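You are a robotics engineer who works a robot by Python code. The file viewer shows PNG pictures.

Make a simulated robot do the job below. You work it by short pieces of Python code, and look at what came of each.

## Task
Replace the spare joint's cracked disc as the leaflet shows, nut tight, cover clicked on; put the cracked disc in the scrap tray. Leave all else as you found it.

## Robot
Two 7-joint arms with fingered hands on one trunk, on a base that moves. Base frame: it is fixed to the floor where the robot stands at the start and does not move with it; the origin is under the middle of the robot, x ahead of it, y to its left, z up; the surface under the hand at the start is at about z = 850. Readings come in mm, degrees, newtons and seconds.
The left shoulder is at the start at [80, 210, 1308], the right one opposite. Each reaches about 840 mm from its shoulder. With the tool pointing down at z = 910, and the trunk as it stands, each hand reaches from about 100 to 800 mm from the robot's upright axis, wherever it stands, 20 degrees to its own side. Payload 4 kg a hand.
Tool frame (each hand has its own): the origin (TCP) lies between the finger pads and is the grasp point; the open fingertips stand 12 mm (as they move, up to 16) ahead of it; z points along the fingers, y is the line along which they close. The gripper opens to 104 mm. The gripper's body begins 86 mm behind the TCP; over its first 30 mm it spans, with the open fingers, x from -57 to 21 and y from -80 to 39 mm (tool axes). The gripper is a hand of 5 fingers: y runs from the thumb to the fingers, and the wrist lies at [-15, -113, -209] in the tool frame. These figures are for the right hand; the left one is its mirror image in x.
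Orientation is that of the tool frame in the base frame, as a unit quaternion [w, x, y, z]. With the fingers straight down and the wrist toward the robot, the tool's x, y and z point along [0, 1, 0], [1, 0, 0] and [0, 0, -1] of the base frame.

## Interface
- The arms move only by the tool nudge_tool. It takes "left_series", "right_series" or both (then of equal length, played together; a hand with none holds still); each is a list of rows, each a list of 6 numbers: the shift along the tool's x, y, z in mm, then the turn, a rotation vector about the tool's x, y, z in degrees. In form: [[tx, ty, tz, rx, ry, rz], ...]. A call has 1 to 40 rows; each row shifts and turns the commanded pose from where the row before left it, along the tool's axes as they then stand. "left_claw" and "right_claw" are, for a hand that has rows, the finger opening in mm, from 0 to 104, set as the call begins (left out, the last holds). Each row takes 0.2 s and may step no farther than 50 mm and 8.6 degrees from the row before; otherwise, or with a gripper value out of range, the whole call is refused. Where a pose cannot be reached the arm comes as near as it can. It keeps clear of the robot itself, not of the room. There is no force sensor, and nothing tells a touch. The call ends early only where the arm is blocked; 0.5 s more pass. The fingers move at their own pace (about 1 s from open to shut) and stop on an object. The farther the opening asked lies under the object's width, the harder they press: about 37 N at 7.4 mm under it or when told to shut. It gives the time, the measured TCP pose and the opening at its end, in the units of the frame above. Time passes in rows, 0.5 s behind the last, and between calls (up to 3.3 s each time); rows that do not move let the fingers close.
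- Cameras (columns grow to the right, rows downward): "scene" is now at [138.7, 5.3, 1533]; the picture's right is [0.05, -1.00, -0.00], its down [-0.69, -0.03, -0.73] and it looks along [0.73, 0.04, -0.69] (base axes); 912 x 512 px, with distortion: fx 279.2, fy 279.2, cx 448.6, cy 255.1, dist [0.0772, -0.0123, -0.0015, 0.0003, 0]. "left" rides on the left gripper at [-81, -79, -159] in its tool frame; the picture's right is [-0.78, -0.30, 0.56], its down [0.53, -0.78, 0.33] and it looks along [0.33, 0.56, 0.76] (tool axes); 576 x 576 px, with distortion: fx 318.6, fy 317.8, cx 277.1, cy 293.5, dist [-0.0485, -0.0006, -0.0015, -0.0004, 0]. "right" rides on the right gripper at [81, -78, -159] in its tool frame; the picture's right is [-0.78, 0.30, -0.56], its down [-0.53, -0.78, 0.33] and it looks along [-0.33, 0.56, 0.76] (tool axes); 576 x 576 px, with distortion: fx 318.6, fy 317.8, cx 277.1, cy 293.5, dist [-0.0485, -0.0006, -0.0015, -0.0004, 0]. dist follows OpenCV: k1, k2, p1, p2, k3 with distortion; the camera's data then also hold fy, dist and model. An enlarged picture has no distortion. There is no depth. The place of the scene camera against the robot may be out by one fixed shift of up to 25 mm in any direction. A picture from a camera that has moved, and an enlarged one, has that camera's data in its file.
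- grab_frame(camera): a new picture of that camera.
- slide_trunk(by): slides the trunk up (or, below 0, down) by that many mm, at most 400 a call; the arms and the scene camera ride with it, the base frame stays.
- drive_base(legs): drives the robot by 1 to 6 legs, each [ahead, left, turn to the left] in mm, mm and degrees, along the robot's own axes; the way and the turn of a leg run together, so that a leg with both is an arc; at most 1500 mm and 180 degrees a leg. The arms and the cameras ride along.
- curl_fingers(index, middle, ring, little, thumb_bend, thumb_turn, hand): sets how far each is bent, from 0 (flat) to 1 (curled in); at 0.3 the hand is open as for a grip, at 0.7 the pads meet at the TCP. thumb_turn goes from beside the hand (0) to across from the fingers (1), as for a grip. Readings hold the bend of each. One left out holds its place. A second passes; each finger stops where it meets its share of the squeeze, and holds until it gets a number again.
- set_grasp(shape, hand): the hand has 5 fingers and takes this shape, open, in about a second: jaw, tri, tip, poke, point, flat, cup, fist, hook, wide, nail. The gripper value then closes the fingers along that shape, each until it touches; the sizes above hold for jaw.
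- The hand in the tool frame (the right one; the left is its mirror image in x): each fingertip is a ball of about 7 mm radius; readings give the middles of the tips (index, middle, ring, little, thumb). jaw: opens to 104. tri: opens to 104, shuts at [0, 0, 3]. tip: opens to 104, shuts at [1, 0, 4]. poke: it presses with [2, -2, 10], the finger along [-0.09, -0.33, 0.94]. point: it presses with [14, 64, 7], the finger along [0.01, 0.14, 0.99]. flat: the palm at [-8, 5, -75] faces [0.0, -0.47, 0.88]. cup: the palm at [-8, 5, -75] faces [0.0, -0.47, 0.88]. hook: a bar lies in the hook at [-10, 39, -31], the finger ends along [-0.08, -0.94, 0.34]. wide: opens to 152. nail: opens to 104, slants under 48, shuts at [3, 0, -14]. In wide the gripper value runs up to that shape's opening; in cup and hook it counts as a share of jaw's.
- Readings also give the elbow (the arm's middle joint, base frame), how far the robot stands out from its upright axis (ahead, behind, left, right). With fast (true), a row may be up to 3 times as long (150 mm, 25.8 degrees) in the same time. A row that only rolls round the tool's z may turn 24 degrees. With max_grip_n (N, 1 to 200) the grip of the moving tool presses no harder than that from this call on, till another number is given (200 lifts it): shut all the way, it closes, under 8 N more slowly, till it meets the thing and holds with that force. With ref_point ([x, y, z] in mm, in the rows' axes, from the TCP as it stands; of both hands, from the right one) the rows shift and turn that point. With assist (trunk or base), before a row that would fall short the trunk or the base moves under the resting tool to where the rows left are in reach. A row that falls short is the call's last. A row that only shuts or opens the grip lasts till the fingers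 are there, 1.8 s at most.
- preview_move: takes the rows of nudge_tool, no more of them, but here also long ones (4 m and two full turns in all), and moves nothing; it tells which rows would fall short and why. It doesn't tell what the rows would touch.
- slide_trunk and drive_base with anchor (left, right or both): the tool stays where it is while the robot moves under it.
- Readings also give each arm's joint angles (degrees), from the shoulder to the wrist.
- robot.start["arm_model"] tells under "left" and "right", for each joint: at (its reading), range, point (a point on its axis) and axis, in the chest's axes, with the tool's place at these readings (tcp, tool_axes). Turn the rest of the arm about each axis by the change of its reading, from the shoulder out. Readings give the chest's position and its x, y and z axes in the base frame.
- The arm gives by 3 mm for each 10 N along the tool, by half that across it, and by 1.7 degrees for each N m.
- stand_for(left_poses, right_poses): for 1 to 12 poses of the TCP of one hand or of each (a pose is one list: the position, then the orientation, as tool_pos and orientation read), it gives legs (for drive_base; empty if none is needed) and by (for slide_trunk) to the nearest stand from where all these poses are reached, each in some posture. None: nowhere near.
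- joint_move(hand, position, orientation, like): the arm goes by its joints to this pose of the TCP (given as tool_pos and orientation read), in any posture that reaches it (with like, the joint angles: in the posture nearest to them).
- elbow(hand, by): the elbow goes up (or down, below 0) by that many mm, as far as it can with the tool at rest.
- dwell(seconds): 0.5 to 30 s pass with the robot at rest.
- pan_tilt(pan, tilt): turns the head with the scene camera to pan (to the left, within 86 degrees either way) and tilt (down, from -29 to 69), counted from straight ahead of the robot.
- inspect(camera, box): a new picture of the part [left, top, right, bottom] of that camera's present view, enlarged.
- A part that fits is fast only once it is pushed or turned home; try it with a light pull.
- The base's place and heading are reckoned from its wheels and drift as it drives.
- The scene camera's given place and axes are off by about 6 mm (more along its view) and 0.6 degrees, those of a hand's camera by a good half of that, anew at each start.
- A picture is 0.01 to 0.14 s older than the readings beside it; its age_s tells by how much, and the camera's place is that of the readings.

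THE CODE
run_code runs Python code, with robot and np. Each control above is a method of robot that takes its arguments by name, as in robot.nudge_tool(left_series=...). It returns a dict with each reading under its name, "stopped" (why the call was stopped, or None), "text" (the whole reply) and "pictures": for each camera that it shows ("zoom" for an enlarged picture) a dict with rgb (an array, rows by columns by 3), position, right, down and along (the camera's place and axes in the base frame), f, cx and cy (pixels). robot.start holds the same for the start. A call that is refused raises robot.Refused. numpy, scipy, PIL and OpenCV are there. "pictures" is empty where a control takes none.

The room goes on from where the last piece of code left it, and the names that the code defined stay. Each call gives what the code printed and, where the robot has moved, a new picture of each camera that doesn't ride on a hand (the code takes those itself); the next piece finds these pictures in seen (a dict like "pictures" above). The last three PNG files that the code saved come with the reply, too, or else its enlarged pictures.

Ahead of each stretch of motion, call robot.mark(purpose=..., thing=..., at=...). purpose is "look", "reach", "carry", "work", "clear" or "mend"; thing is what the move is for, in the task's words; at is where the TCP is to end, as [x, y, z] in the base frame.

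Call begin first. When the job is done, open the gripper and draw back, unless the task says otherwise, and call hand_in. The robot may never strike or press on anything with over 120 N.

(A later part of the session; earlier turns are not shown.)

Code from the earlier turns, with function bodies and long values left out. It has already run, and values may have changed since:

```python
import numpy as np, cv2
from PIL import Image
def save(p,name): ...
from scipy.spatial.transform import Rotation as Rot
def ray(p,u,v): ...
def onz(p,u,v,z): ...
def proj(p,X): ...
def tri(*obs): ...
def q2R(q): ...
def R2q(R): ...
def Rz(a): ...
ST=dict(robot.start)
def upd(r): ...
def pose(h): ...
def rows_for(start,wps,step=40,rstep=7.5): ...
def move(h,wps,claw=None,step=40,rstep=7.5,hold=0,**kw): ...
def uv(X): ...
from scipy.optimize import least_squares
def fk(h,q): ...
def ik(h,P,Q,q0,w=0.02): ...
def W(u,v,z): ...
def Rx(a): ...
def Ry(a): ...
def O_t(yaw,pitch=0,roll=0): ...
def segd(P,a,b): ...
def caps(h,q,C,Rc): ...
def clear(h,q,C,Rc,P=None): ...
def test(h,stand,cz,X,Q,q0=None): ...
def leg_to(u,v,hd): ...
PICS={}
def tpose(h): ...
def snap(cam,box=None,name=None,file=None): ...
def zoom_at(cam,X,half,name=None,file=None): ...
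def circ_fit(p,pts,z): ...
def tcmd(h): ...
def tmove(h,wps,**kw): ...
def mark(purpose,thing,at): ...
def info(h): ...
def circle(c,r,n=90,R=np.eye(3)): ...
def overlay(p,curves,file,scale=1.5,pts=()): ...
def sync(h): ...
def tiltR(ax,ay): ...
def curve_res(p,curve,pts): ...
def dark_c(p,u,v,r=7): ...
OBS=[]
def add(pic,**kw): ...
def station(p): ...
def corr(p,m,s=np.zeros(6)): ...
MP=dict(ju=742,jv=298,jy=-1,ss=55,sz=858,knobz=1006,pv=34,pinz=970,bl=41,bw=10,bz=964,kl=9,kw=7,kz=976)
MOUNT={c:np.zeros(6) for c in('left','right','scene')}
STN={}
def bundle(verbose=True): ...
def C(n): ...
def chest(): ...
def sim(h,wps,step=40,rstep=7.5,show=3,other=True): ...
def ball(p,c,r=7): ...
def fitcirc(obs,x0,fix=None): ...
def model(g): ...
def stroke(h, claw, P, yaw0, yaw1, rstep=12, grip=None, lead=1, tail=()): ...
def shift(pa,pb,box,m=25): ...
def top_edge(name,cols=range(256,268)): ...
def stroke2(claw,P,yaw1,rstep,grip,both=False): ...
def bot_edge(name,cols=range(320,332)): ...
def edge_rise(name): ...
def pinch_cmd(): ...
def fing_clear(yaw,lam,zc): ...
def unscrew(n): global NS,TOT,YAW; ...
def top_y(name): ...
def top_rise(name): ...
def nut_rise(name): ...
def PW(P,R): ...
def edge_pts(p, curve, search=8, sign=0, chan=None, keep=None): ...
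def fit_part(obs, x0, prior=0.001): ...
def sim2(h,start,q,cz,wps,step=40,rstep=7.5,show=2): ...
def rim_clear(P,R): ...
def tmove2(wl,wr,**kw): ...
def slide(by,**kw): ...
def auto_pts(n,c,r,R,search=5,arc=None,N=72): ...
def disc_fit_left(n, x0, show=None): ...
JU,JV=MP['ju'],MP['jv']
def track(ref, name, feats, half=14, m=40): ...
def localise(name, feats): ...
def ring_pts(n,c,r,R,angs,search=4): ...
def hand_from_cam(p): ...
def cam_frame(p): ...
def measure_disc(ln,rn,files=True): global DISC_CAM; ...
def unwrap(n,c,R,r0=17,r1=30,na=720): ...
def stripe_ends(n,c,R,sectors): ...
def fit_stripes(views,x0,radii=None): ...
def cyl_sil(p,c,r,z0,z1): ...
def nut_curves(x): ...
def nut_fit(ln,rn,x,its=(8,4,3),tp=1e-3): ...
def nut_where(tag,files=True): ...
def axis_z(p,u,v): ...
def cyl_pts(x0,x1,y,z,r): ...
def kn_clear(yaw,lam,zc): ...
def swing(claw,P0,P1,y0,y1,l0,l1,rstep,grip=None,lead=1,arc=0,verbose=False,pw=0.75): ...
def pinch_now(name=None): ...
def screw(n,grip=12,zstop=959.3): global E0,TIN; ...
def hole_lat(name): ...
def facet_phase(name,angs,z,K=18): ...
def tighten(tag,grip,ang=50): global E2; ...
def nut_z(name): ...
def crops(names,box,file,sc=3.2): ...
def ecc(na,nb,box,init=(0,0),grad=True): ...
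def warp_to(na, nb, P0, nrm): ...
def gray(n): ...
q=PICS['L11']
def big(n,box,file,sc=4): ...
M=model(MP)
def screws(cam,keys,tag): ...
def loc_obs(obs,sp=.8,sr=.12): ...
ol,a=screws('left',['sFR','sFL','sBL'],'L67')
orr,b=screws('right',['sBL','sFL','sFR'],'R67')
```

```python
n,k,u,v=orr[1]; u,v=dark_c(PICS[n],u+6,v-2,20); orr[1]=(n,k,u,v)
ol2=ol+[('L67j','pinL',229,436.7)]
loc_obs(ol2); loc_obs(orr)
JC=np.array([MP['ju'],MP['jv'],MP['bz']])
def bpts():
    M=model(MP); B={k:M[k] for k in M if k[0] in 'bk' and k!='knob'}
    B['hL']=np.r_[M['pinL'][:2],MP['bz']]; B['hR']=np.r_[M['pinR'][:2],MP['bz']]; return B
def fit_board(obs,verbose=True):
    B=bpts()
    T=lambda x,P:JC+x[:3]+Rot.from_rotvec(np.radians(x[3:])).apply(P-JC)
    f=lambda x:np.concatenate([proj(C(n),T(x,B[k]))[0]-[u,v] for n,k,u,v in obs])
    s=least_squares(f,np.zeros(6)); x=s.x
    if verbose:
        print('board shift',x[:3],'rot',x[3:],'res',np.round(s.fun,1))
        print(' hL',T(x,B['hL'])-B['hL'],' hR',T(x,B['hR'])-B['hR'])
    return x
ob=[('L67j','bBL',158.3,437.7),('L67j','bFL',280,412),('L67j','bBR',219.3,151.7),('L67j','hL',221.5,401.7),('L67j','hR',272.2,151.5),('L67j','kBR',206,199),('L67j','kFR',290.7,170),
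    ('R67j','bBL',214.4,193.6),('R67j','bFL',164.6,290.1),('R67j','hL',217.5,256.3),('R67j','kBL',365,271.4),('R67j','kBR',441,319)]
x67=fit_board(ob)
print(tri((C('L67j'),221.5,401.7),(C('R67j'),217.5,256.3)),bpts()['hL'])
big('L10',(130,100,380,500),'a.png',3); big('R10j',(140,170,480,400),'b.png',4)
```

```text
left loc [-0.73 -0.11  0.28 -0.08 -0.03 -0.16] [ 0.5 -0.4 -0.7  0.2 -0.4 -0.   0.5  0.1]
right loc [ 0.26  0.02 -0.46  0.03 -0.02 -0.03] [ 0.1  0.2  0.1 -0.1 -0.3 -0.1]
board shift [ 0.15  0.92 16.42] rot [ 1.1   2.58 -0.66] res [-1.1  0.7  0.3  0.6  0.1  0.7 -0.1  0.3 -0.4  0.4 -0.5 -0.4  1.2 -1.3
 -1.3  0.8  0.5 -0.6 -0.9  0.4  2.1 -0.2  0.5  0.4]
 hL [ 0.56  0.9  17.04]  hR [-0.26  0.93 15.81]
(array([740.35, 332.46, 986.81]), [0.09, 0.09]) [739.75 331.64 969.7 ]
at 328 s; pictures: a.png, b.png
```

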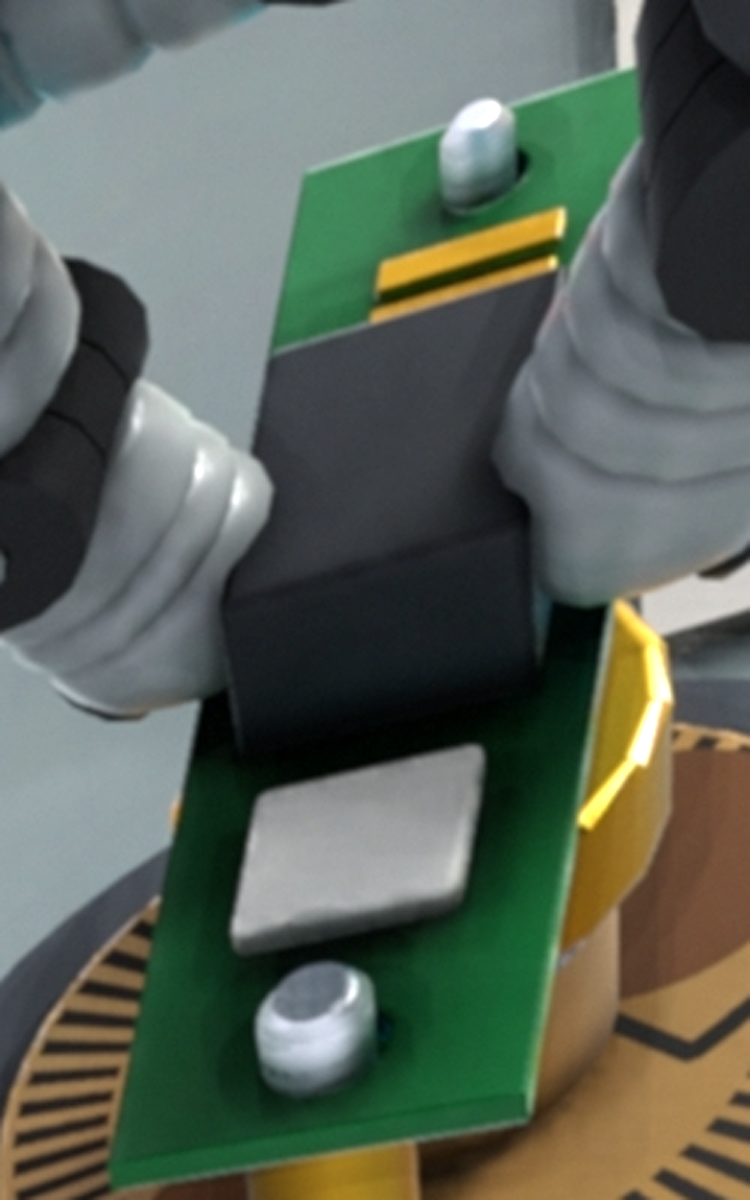

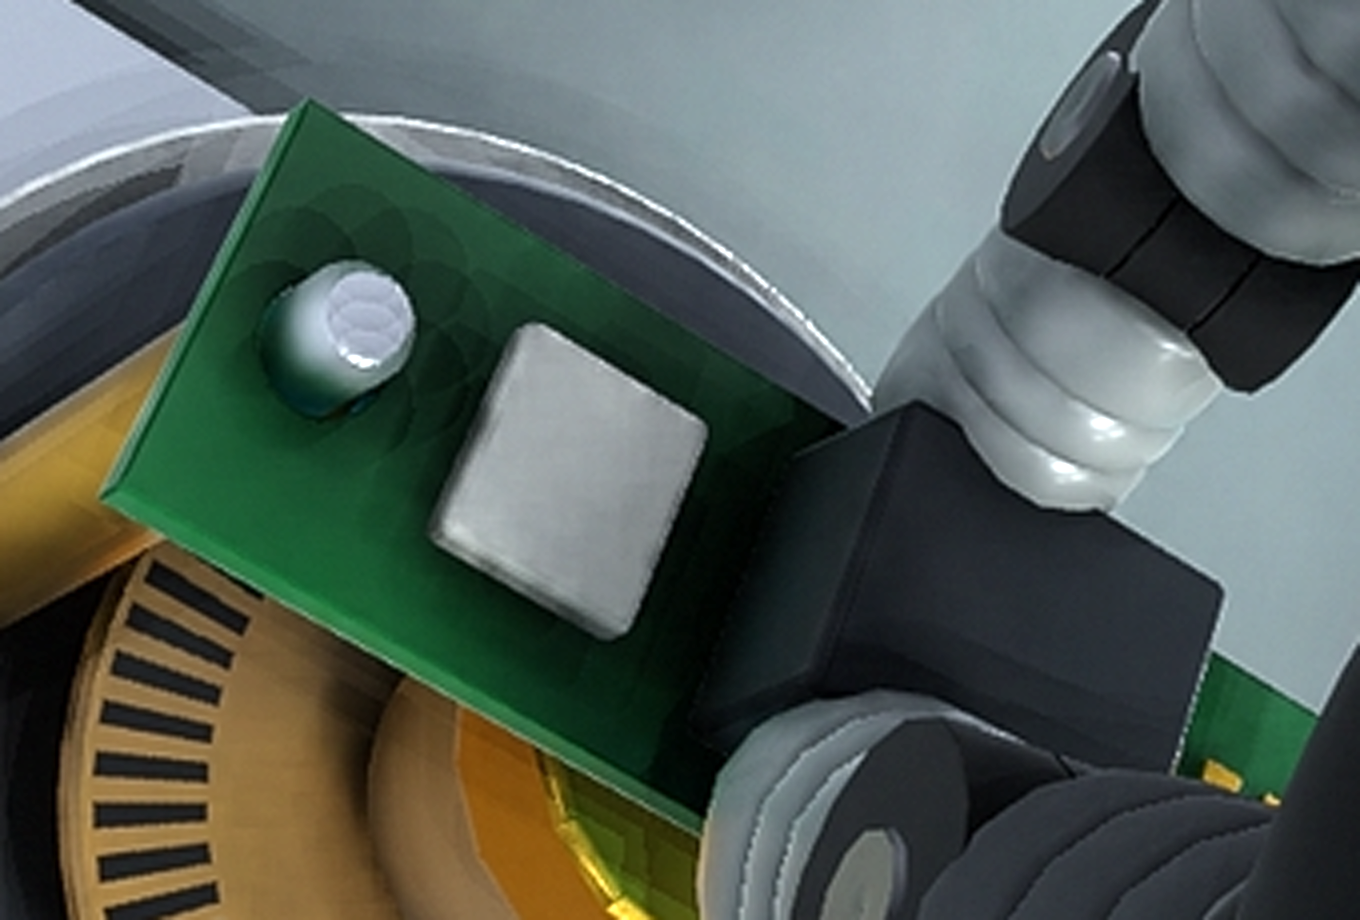

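```python
def board_goal(x,dz,gain=np.array([1,0.7,1])):
    p,R=tcmd('right'); pa,_=tpose('right')
    Q=Rot.from_rotvec(-np.radians(x[3:]*gain)).as_matrix(); c=JC+x[:3]
    d=JC+[0,0,dz]+Q@(pa-c)-pa
    return p+d,Q@R
P,R=board_goal(x67,9.3); print(P)
mark('carry','board',P)
tmove('right',[(P,R,4)])
REFB=dict(L=('L67j',{k:(u,v) for n,k,u,v in ob if n=='L67j'}),R=('R67j',{k:(u,v) for n,k,u,v in ob if n=='R67j'}))
def find(ref,name,uv,g,half=12,m=14):
    A,B=gray(ref),gray(name); u,v=uv; x0,y0=int(round(u))-half,int(round(v))-half
    T=A[y0:y0+2*half+1,x0:x0+2*half+1]; X0,Y0=max(0,int(g[0])-half-m),max(0,int(g[1])-half-m)
    res=cv2.matchTemplate(B[Y0:Y0+2*(half+m)+1,X0:X0+2*(half+m)+1],T,cv2.TM_CCOEFF_NORMED); j,i=np.unravel_index(res.argmax(),res.shape)
    if not(0<i<res.shape[1]-1 and 0<j<res.shape[0]-1): return None,0
    sub=lambda a,b,c:0.5*(a-c)/(a-2*b+c)
    return (X0+i+sub(*res[j,i-1:i+2])+u-x0,Y0+j+sub(*res[j-1:j+2,i])+v-y0),float(res.max())
def screws2(cam,keys,tag):
    obs=[]
    for k in keys:
        f=zoom_at(cam,M[k],48,tag+k); g=proj(C(tag+k),M[k])[0]
        G=cv2.GaussianBlur(gray(f),(0,0),5)-cv2.GaussianBlur(gray(f),(0,0),12); x0,y0=int(g[0])-20,int(g[1])-20
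        j,i=np.unravel_index(G[y0:y0+41,x0:x0+41].argmin(),(41,41)); u,v=dark_c(f,x0+i,y0+j,20 if (cam,k) in(('right','sFL'),('left','sFL')) else 14)
        obs.append((tag+k,k,u,v))
    return obs
def look_board(t):
    snap('right',[150,250,330,430],'R%sj'%t); zoom_at('left',np.array([JU,JV,975.]),82,'L%sj'%t)
    if station(PICS['L%sj'%t])!=station(PICS['L67j']): print('left moved',PICS['L%sj'%t]['position']-PICS['L67j']['position'])
    loc_obs(screws2('left',['sFR','sFL','sBL'],'L'+t)); loc_obs(screws2('right',['sBL','sFL','sFR'],'R'+t))
    big('L%sj'%t,(130,130,380,530),'a.png',3); big('R%sj'%t,(140,170,480,400),'b.png',4)
look_board('68')
```

```text
[737.84 298.3  990.8 ]
right pos [738.62 298.68 991.9 ] err [0.78 0.37 1.1 ] rot [-0.27  0.24  0.23] w 10.4 t 329.6
left moved [-0.19 -0.07  0.1 ]
left loc [-0.44 -0.06  0.51 -0.06  0.04 -0.14] [ 0.5 -0.1 -0.2  0.2 -0.3 -0.3]
right loc [-0.05 -0.79 -0.41 -0.07  0.02 -0.04] [ 0.   0.2  0.3  0.  -0.3 -0. ]
at 330 s; pictures: scene, a.png, b.png
```

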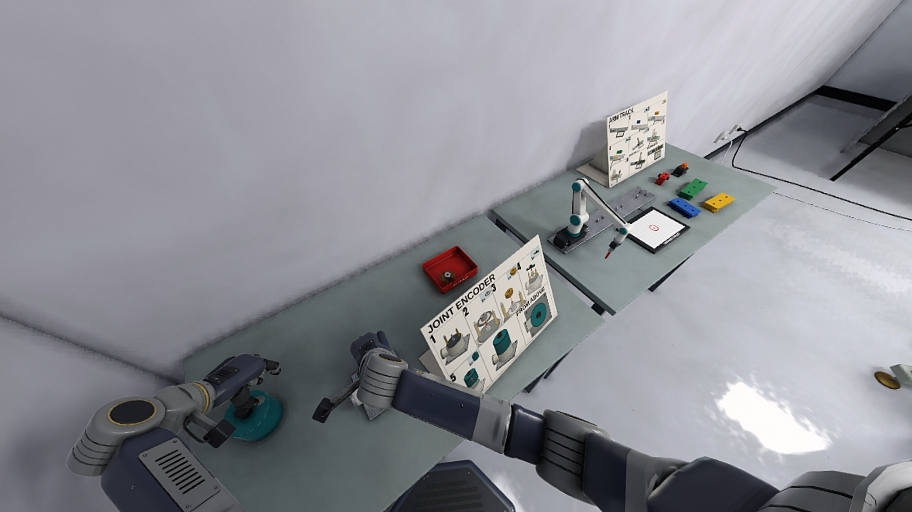

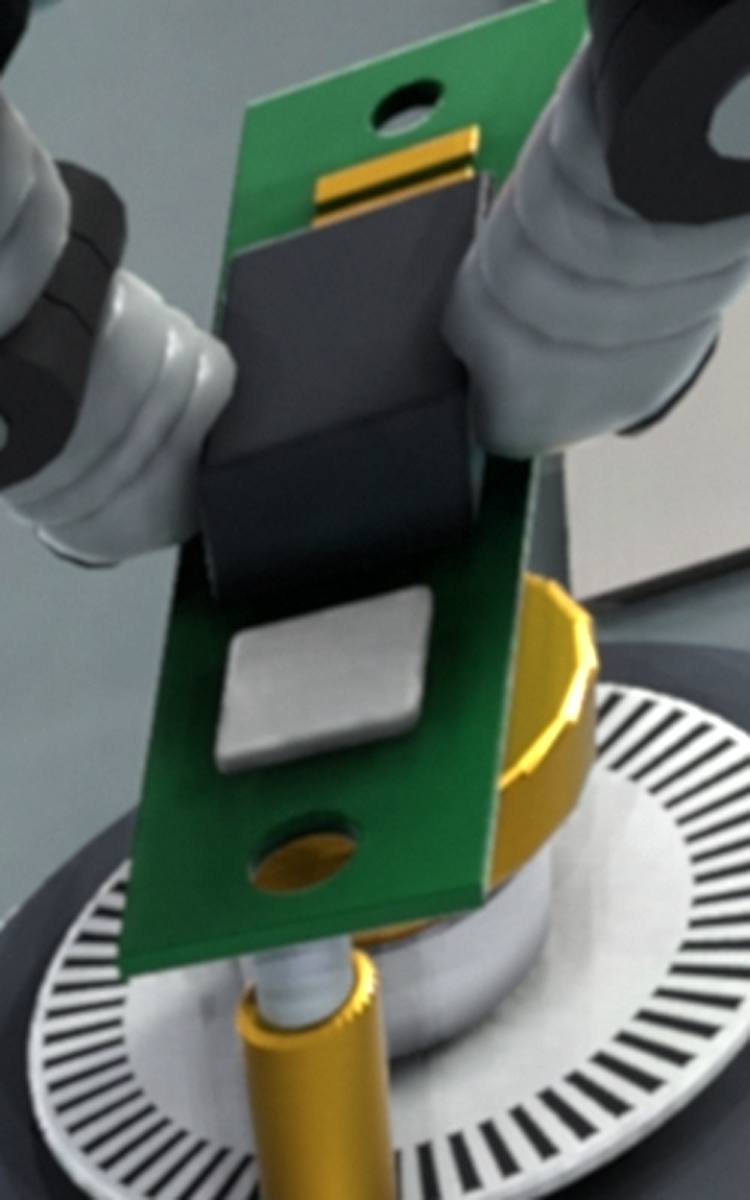

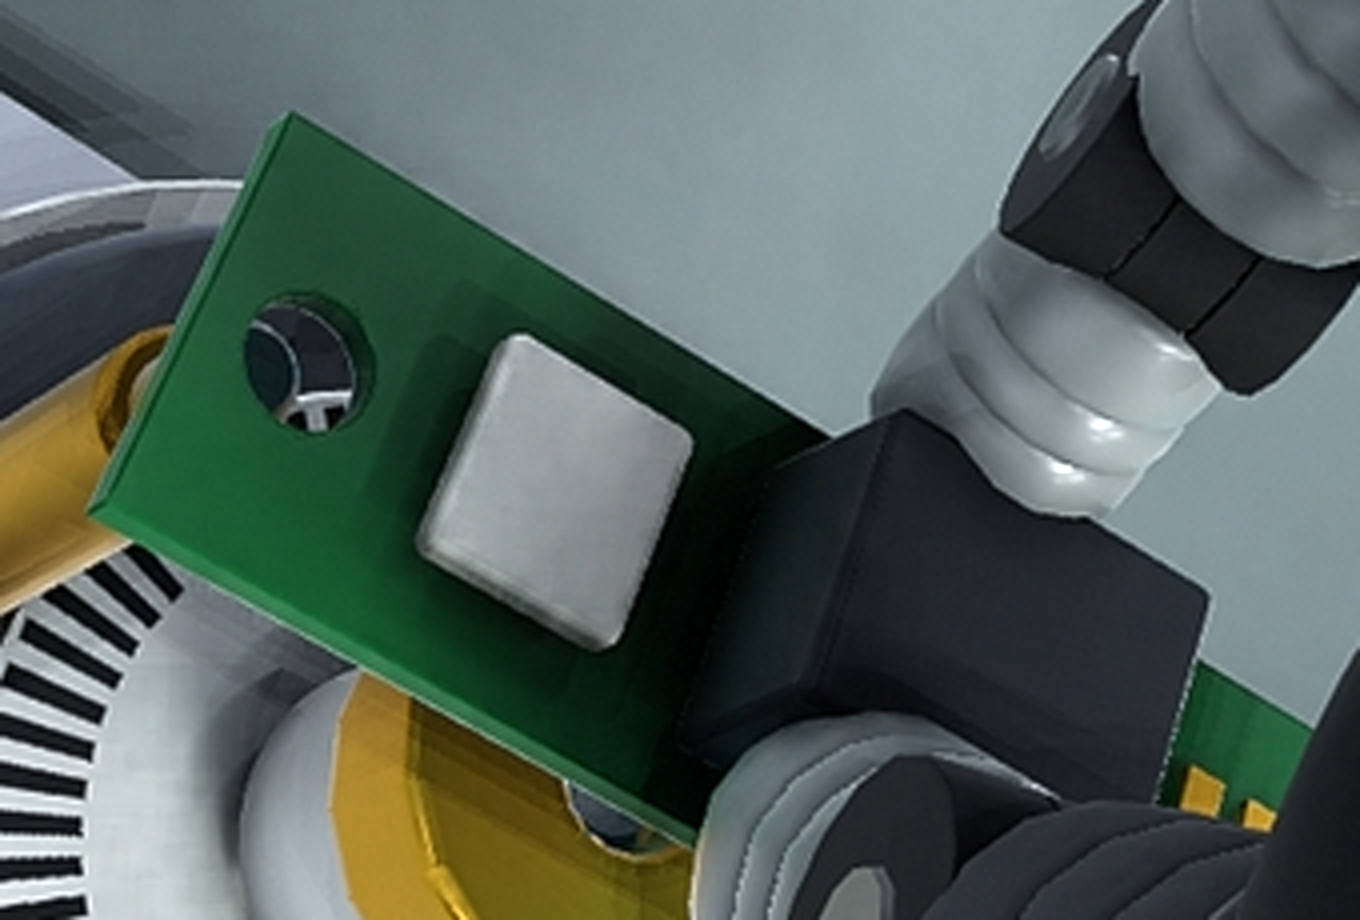

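```python
def picks(t,L,R,oL=(130,130),oR=(140,170)):
    return [('L%sj'%t,k,oL[0]+(u+.5)/3-.5,oL[1]+(v+.5)/3-.5) for k,(u,v) in L.items()]+[('R%sj'%t,k,oR[0]+(u+.5)/4-.5,oR[1]+(v+.5)/4-.5) for k,(u,v) in R.items()]
ob=picks('68',dict(bBL=(121,957),bFL=(483,882),bBR=(247,106),hL=(305,853),hR=(408,107.5),kBR=(232,254),kFR=(483,170)),dict(bBL=(292,111),bFL=(102,504),hL=(311,363.5),kBL=(905,408),kBR=(1211,594)))
x68=fit_board(ob)
print('pinL pred L',(proj(C('L68j'),np.r_[M['pinL'][:2],967.6])[0]-[130,130]+.5)*3-.5,'R',(proj(C('R68j'),M['pinL'])[0]-[140,170]+.5)*4-.5)
# the same fit on the seated board, as a reference
ob10=[('L10',k,130+(u+.5)/3-.5,100+(v+.5)/3-.5) for k,(u,v) in dict(bBL=(113,1165),bFL=(526,1094),bBR=(304,176),kBR=(272,354),kFR=(560,266)).items()]+[('R10j',k,140+(u+.5)/4-.5,170+(v+.5)/4-.5) for k,(u,v) in dict(bBL=(309,99),bFL=(113,487),kBL=(917,401),kBR=(1223,590)).items()]
x10=fit_board(ob10); print(station(PICS['L10']) in STN, station(PICS['R10j']) in STN)
```

```text
board shift [ 0.43 -0.59 11.07] rot [-0.43  1.    1.73] res [-0.5  1.7  0.9  1.1  0.3  0.8  0.4  0.3 -0.6  0.4  0.2 -0.3  1.6 -1.
 -0.7  0.5  1.4 -0.8 -0.3 -0.1  2.1 -0.2  0.6 -0.6]
 hL [-0.6  -0.58 10.81]  hR [ 1.46 -0.59 11.33]
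pinL pred L [308.83 989.45] R [258.33 373.28]
board shift [ 0.1  -0.37  0.24] rot [0.01 1.01 0.46] res [ 1.   2.8  2.4  2.1  0.4  1.   1.1  0.7  2.9  0.6  0.5 -0.7  2.7 -0.9
  3.6 -1.7  2.8 -2.5]
 hL [-0.17 -0.36  0.23]  hR [ 0.37 -0.37  0.24]
False True
at 330 s; pictures: none, as the robot has not moved
```

```python
P,R=board_goal(x68-np.array([0.05,-0.1,0,0,1,0.3]),6.3,np.array([1,1,1])); print(P)
p0,_=tcmd('right')
mark('carry','board',P)
tmove('right',[((P[0],P[1],p0[2]-1.5),R),(P,R,2)])
look_board('69')
```

```text
[737.5  298.73 986.04]
right pos [738.51 298.96 987.9 ] err [1.01 0.23 1.86] rot [-0.23  0.07  0.17] w 10.4 t 330.5
left moved [-0.19 -0.07  0.1 ]
left loc [-0.43 -0.06  0.51 -0.06  0.03 -0.14] [ 0.5 -0.1 -0.2  0.2 -0.3 -0.3]
right loc [-0.29  0.76  0.54  0.07 -0.   -0.08] [ 0.3 -0.3 -0.3 -0.2 -0.   0.4]
at 331 s; pictures: scene, a.png, b.png
```

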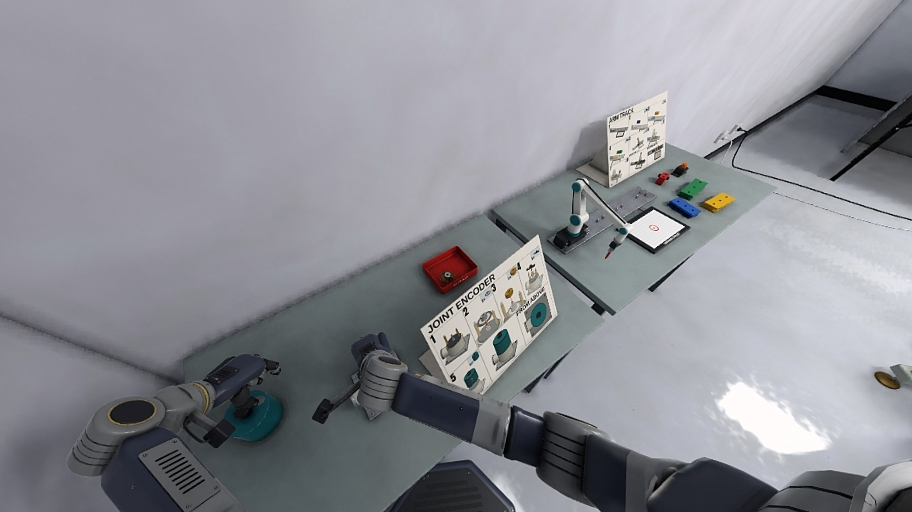

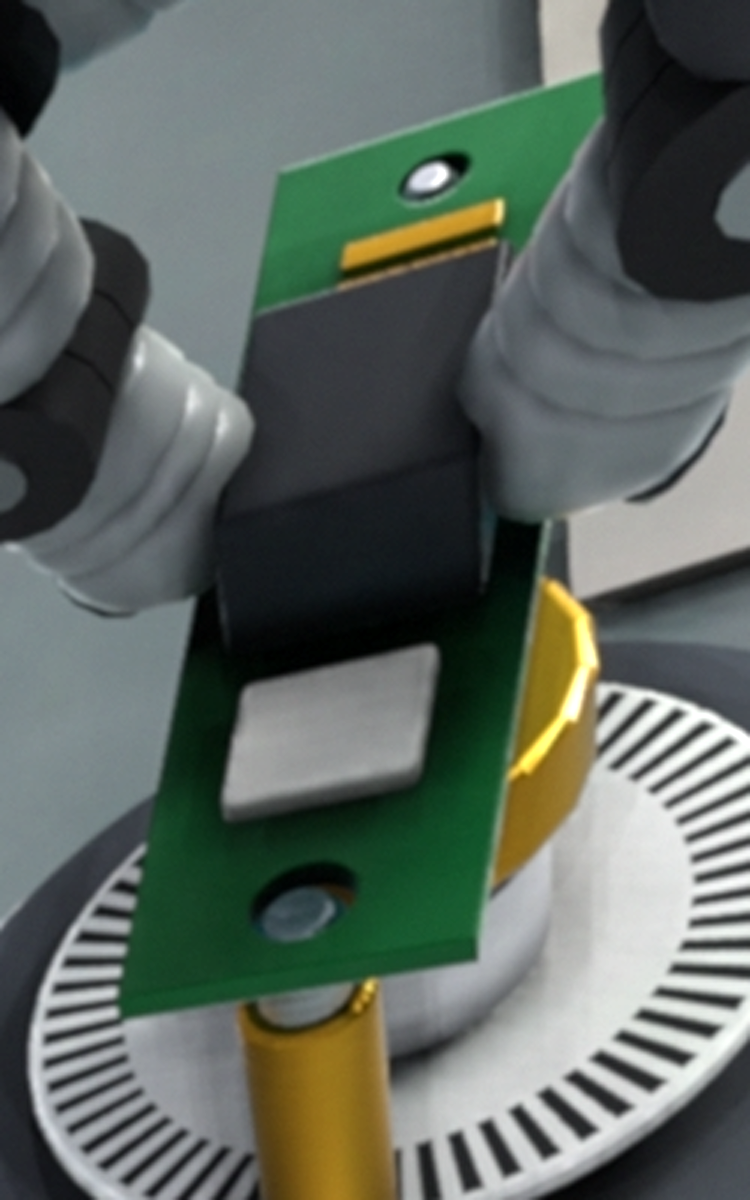

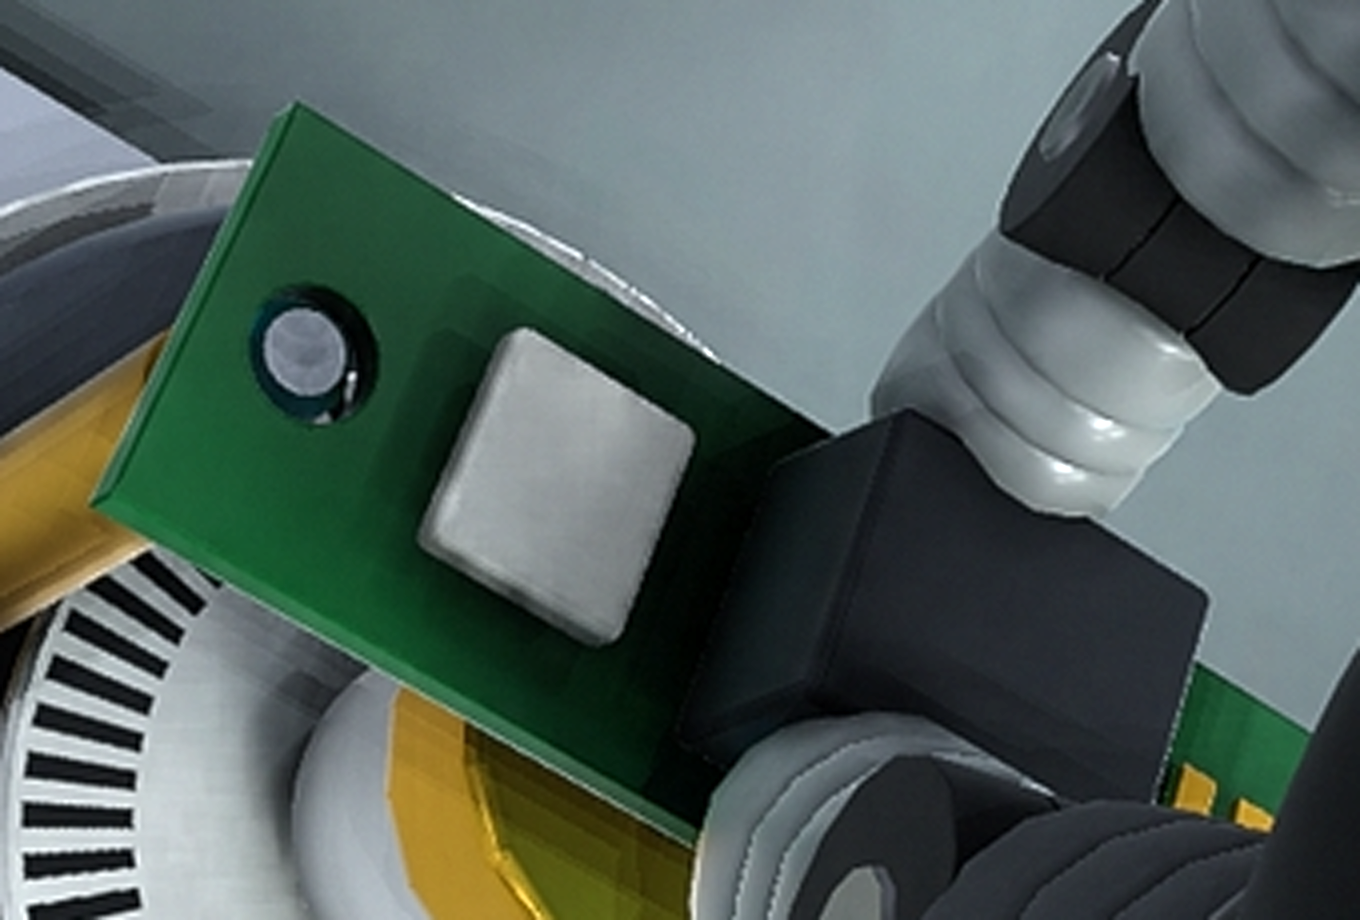

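```python
ob=picks('69',dict(bBL=(122,999),bFL=(476,937),bBR=(279,173),hL=(304,902),hR=(434,176),kBR=(255,318),kFR=(504,240)),dict(bBL=(297,101),bFL=(104,497),hL=(315,354),kBL=(908,407),kBR=(1210,596)))
x69=fit_board(ob)
p0,R=tcmd('right'); P=p0+[0,0,-x69[2]-2.5]; print(P)
mark('work','board',P)
tmove('right',[(P,R,2)])
look_board('70')
```

```text
board shift [-0.25 -0.05  5.73] rot [1.08 0.48 0.26] res [-0.3  2.1  1.5  1.5  0.3  0.5  1.   1.1  0.   1.4  0.5 -1.3  1.3 -0.6
 -0.5  0.5  2.  -1.2 -0.3  0.2  2.6 -0.5  1.1 -1.2]
 hL [-0.4  -0.05  6.37]  hR [-0.1  -0.04  5.1 ]
[737.5  298.73 977.81]
right pos [737.77 299.74 981.2 ] err [0.27 1.01 3.39] rot [-0.17 -0.25  0.17] w 10.7 t 331.7
left moved [-0.54  0.    0.2 ]
left loc [-0.4  -0.09  0.52 -0.06  0.03 -0.14] [ 0.5 -0.1 -0.2  0.2 -0.3 -0.3]
right loc [ 0.05  0.42 -0.82  0.09  0.01 -0.03] [ 0.1  0.2  0.2 -0.  -0.5 -0.1]
at 332 s; pictures: scene, a.png, b.png
```

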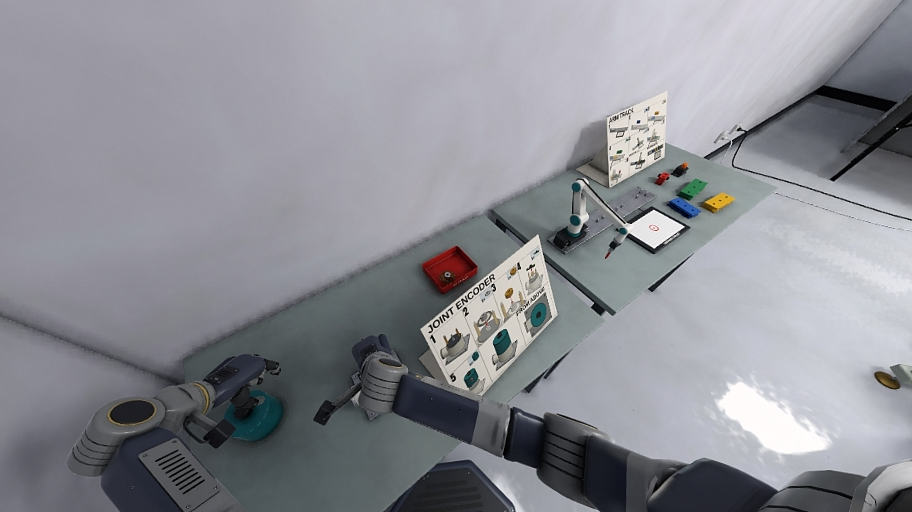

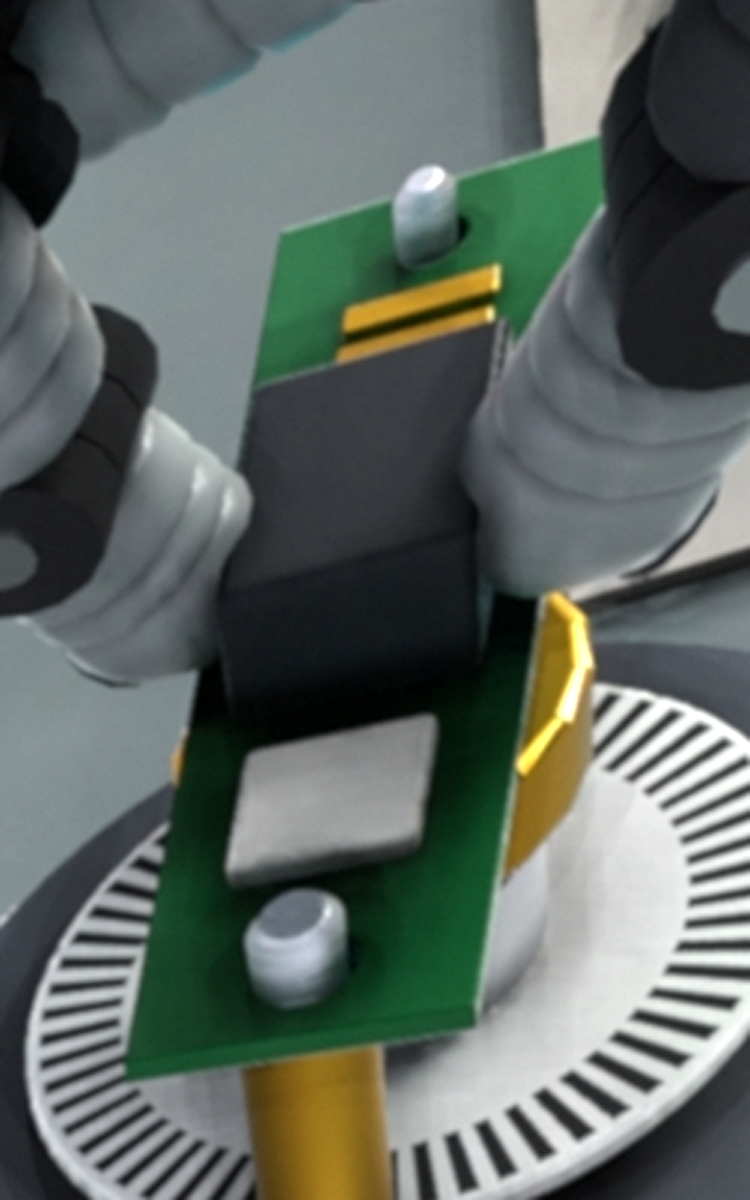

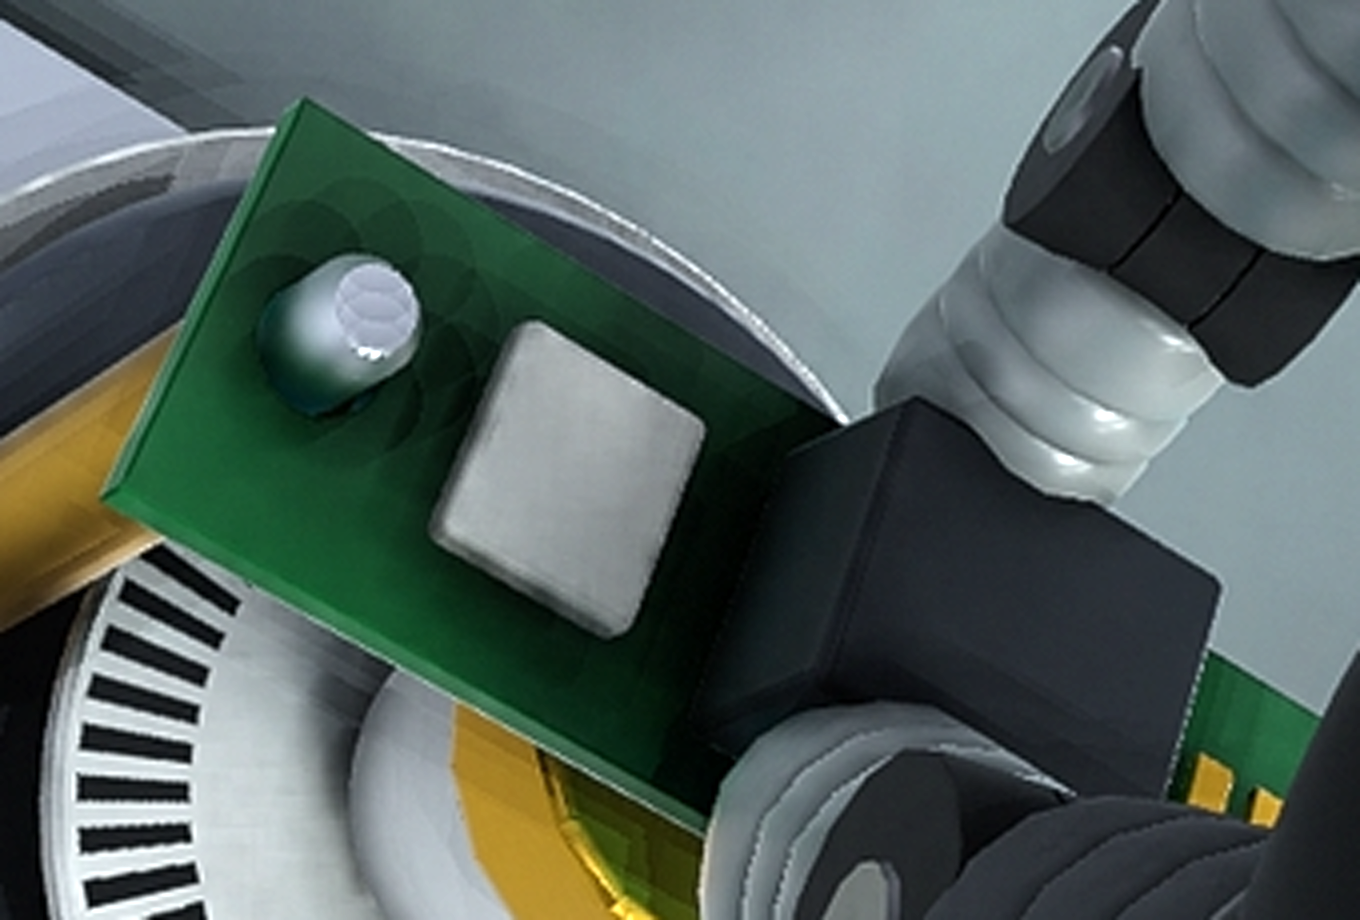

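```python
ob=picks('70',dict(bBL=(127,1062),bFL=(476,1004),bBR=(281,233),kBR=(253,386),kFR=(503,318)),dict(bBL=(305,97),bFL=(113,487),kBL=(916,396),kBR=(1222,585)))
x70=fit_board(ob)
for n in ['L8','L9','L10']:
    w=warp_to('L70j',n,np.array([JU,JV,970.]),np.array([0,0,1.])); PICS['w'+n]=dict(PICS['L70j'],rgb=w)
def strip(names,box,sc):
    return np.hstack([cv2.resize(np.ascontiguousarray(np.asarray(PICS[n]['rgb']).astype(np.uint8)[box[1]:box[3],box[0]:box[2]]),None,fx=sc,fy=sc,interpolation=cv2.INTER_CUBIC) for n in names])
N=['wL8','wL9','wL10','L70j']
Image.fromarray(cv2.convertScaleAbs(np.vstack([strip(N,(205,165,325,265),4),strip(N,(165,400,285,510),4)]),alpha=1.3)).save('a.png')
for n in N[:3]:
    o=[]
    for k,bx in dict(pinR=(258,180,286,203),padR=(238,214,302,243),pinL=(210,422,248,448),chip=(200,362,282,424)).items():
        d,s=shift(PICS['L70j'],PICS[n],bx,18); o.append(d); print(n,k,d,round(s,2))
    print('  right end',o[1]-o[0],'left end',o[3]-o[2])
print(proj(C('L70j'),M['pinR']+[0,0,1])[0]-proj(C('L70j'),M['pinR'])[0],proj(C('L70j'),M['pinL']+[0,0,1])[0]-proj(C('L70j'),M['pinL'])[0])
```

```text
board shift [-0.18  0.06 -0.06] rot [0.35 0.29 0.22] res [-0.5  1.1  0.1  1.3 -0.2  1.2  1.6 -0.4  0.3 -1.2 -1.2  0.3  1.1 -0.1
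  1.9  0.   0.1 -0.9]
 hL [-0.31  0.06  0.14]  hR [-0.05  0.05 -0.27]
wL8 pinR [ 4.09 -7.62] 0.98
wL8 padR [ 3.31 -7.69] 0.97
wL8 pinL [ 3.22 -7.61] 0.91
wL8 chip [ 2.6  -8.12] 0.96
  right end [-0.78 -0.07] left end [-0.62 -0.51]
wL9 pinR [ 3.73 -6.86] 0.98
wL9 padR [ 2.65 -6.97] 0.97
wL9 pinL [ 3.05 -5.92] 0.98
wL9 chip [ 1.44 -6.02] 0.98
  right end [-1.08 -0.11] left end [-1.61 -0.11]
wL10 pinR [ 3.56 -7.17] 0.96
wL10 padR [ 2.89 -9.22] 0.94
wL10 pinL [ 3.11 -5.95] 0.99
wL10 chip [ 3.01 -8.06] 0.99
  right end [-0.67 -2.05] left end [-0.1  -2.11]
[-0.19 -3.95] [-0.37 -3.31]
at 332 s; pictures: a.png
```

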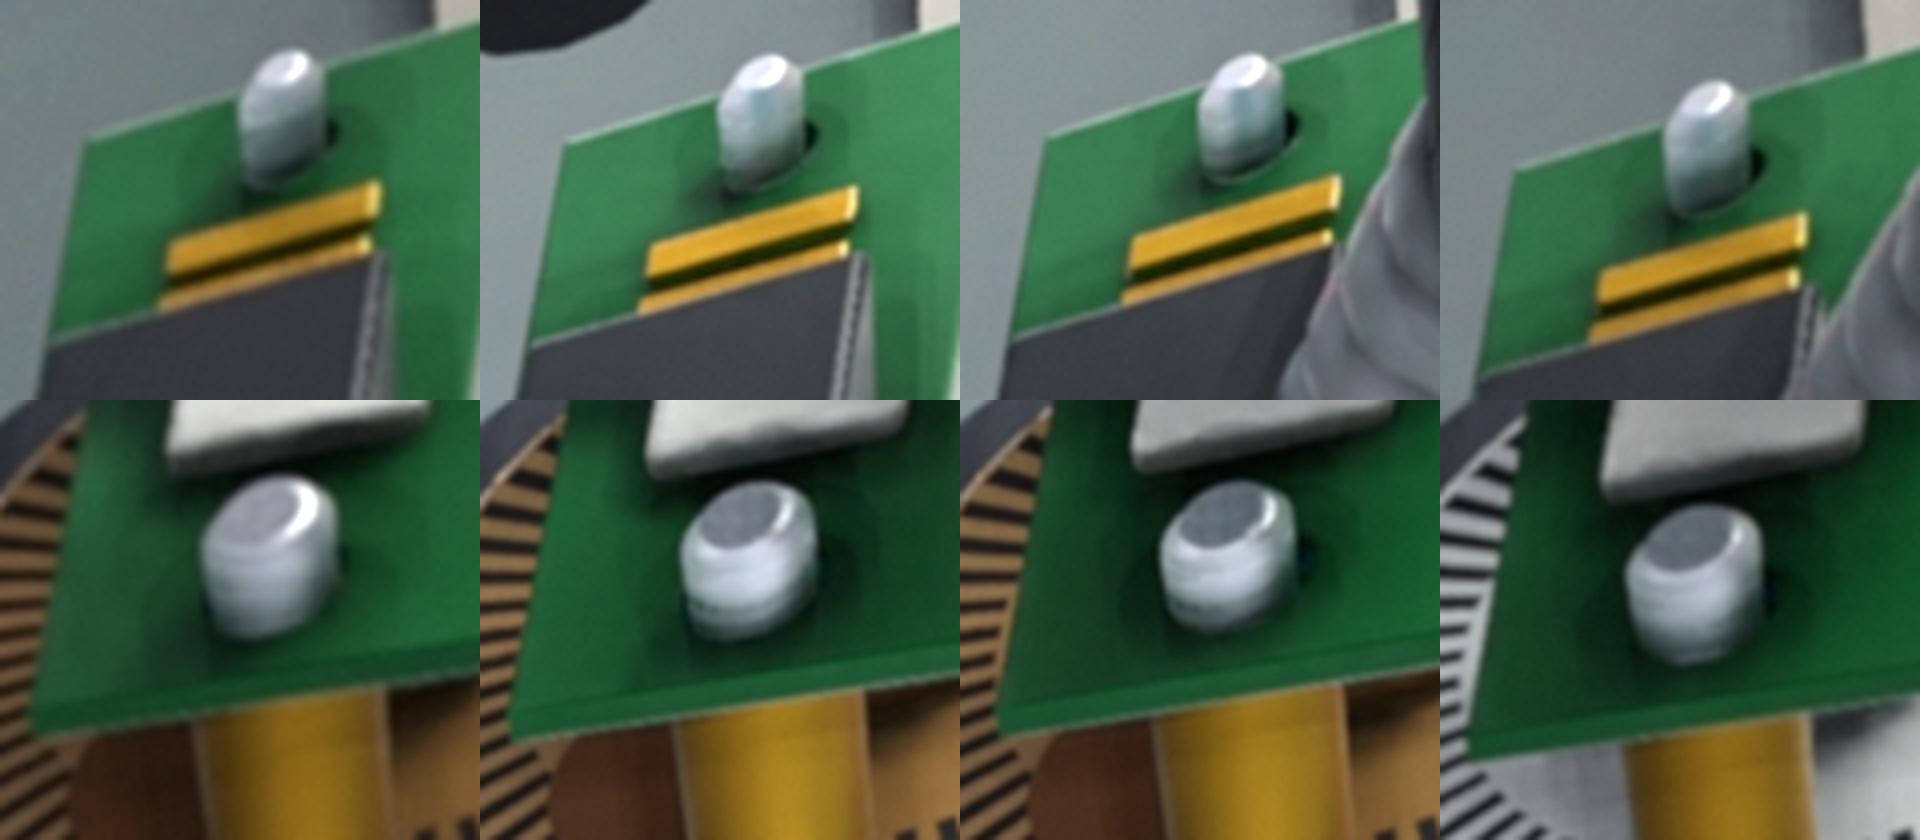

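```python
p0,R=tcmd('right'); P=p0+[0,0,-3]
mark('work','board',P)
tmove('right',[(P,R,1.5)])
def board_check(t):
    zoom_at('left',np.array([JU,JV,975.]),82,'L%sj'%t); o=[]
    for k,bx in dict(pinR=(258,180,286,203),padR=(238,214,302,243),pinL=(210,422,248,448),chip=(200,362,282,424)).items():
        d,s=shift(PICS['L70j'],PICS['L%sj'%t],bx,18); o.append(d)
    print('lift mm: right end',round(-(o[1]-o[0])[1]/3.95,2),'left end',round(-(o[3]-o[2])[1]/3.31,2),'side px',(o[1]-o[0])[0],(o[3]-o[2])[0])
    big('L%sj'%t,(100,130,420,530),'a.png',2.5)
board_check('71'); print(ST['right_fingertips'][0],ST['right_fingertips'][4])
```

```text
right pos [738.49 299.27 981.  ] err [0.99 0.54 6.19] rot [-0.15 -0.41  0.17] w 11.0 t 332.3
lift mm: right end -0.05 left end -0.05 side px -0.20592785254120827 0.12379935383796692
[1.7, 11.7, 3.7] [-0.1, -13.4, 3.1]
at 332 s; pictures: scene, a.png
```

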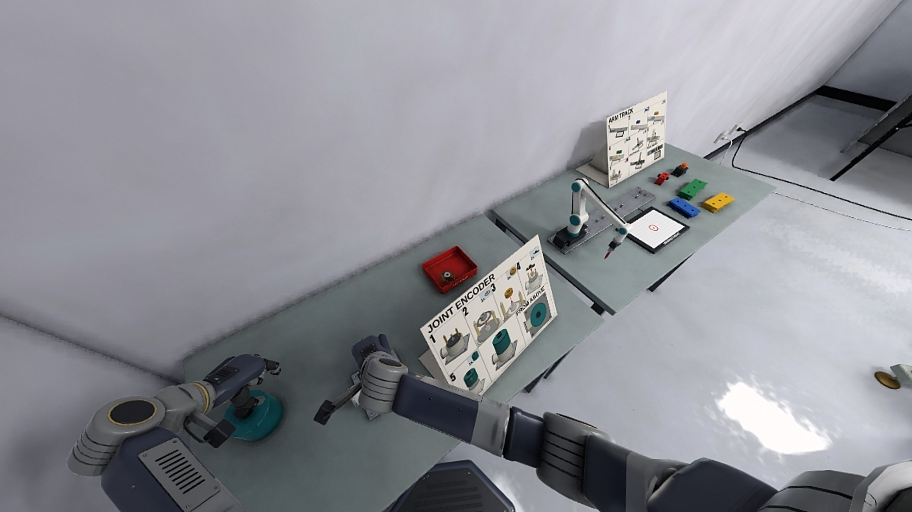

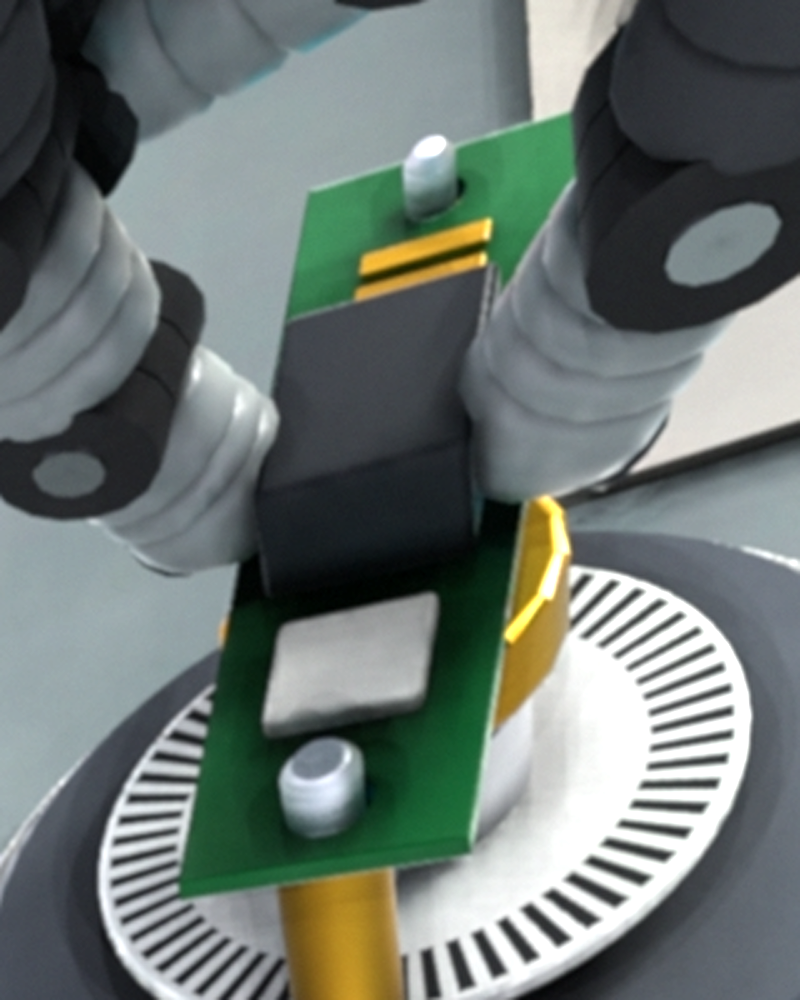

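```python
snap('scene',[385,262,600,383],None,'a.png'); snap('scene',[420,320,562,400],None,'b.png'); 
if 'R12p' in PICS: save(PICS['R12p'],'c.png')
```

```text
at 332 s; pictures: a.png, b.png, c.png
```

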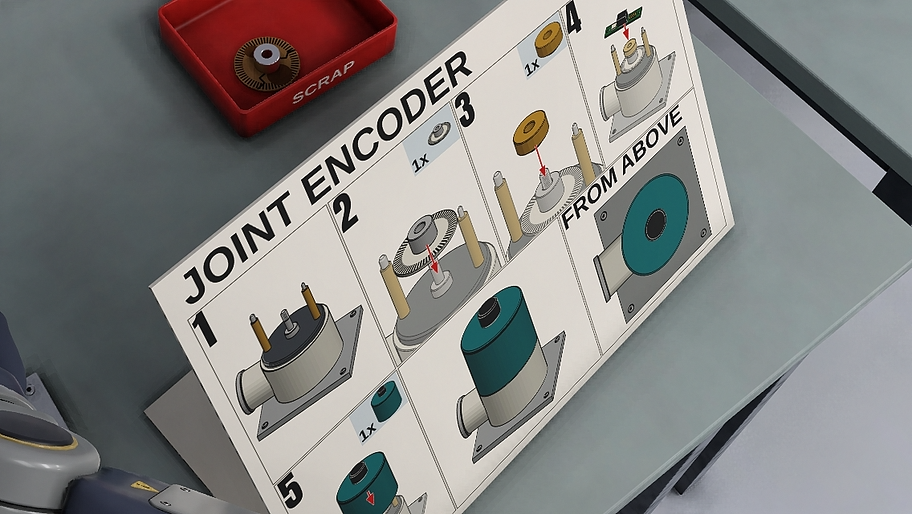

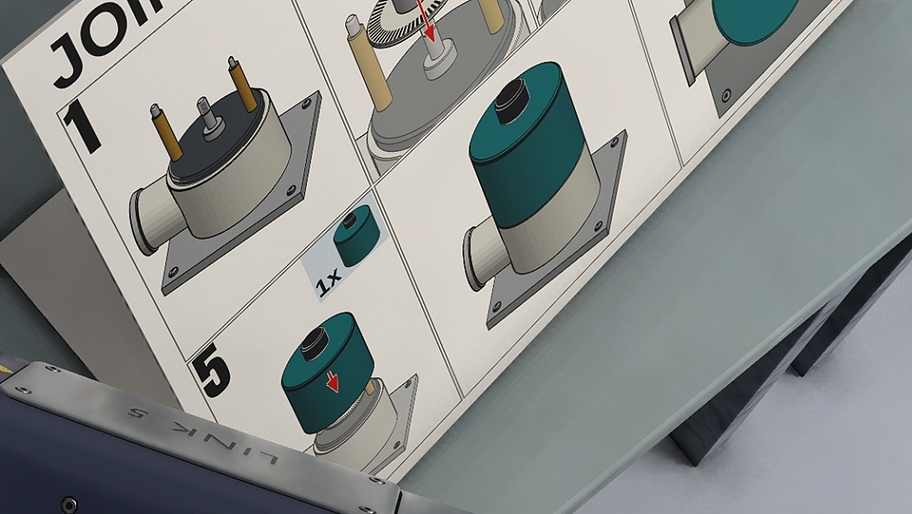

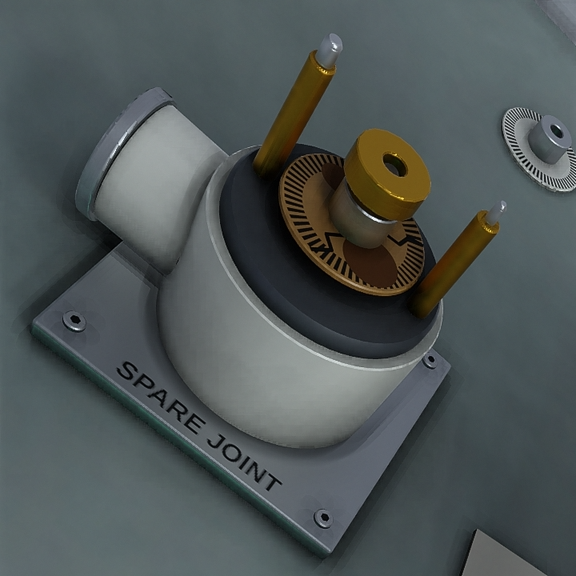

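```python
p0,R=tcmd('right')
mark('clear','board',(520,205,1000))
tmove('right',[(p0+[0,0,4.5],R)])
p1,_=tcmd('right')
tmove('right',[(p1+[0,0,0.3],R),(p1+[0,0,1],R),(p1+[0,0,12],R),((732,298,1008),O_t(-0.9)),((700,298,1014),O_t(-0.9)),((640,296,1012),O_t(0)),((555,262,1005),O_t(2)),((520,205,1000),O_t(3))],claw=36)
board_check('72')
zoom_at('right',np.array([JU,JV,945.]),62,'R72j','b.png'); snap('left',None,'L72f','c.png')
```

```text
right pos [738.14 299.89 980.9 ] err [0.64 1.16 1.59] rot [-0.11 -0.16  0.17] w 11.0 t 332.9
right pos [ 518.4   204.28 1003.2 ] err [-1.6  -0.72  3.2 ] rot [-0.16 -0.03 -0.2 ] w 38.7 t 337.4
lift mm: right end 0.03 left end -0.17 side px -0.19739475846290588 1.5608047395944595
at 337 s; pictures: scene, a.png, b.png, c.png
```

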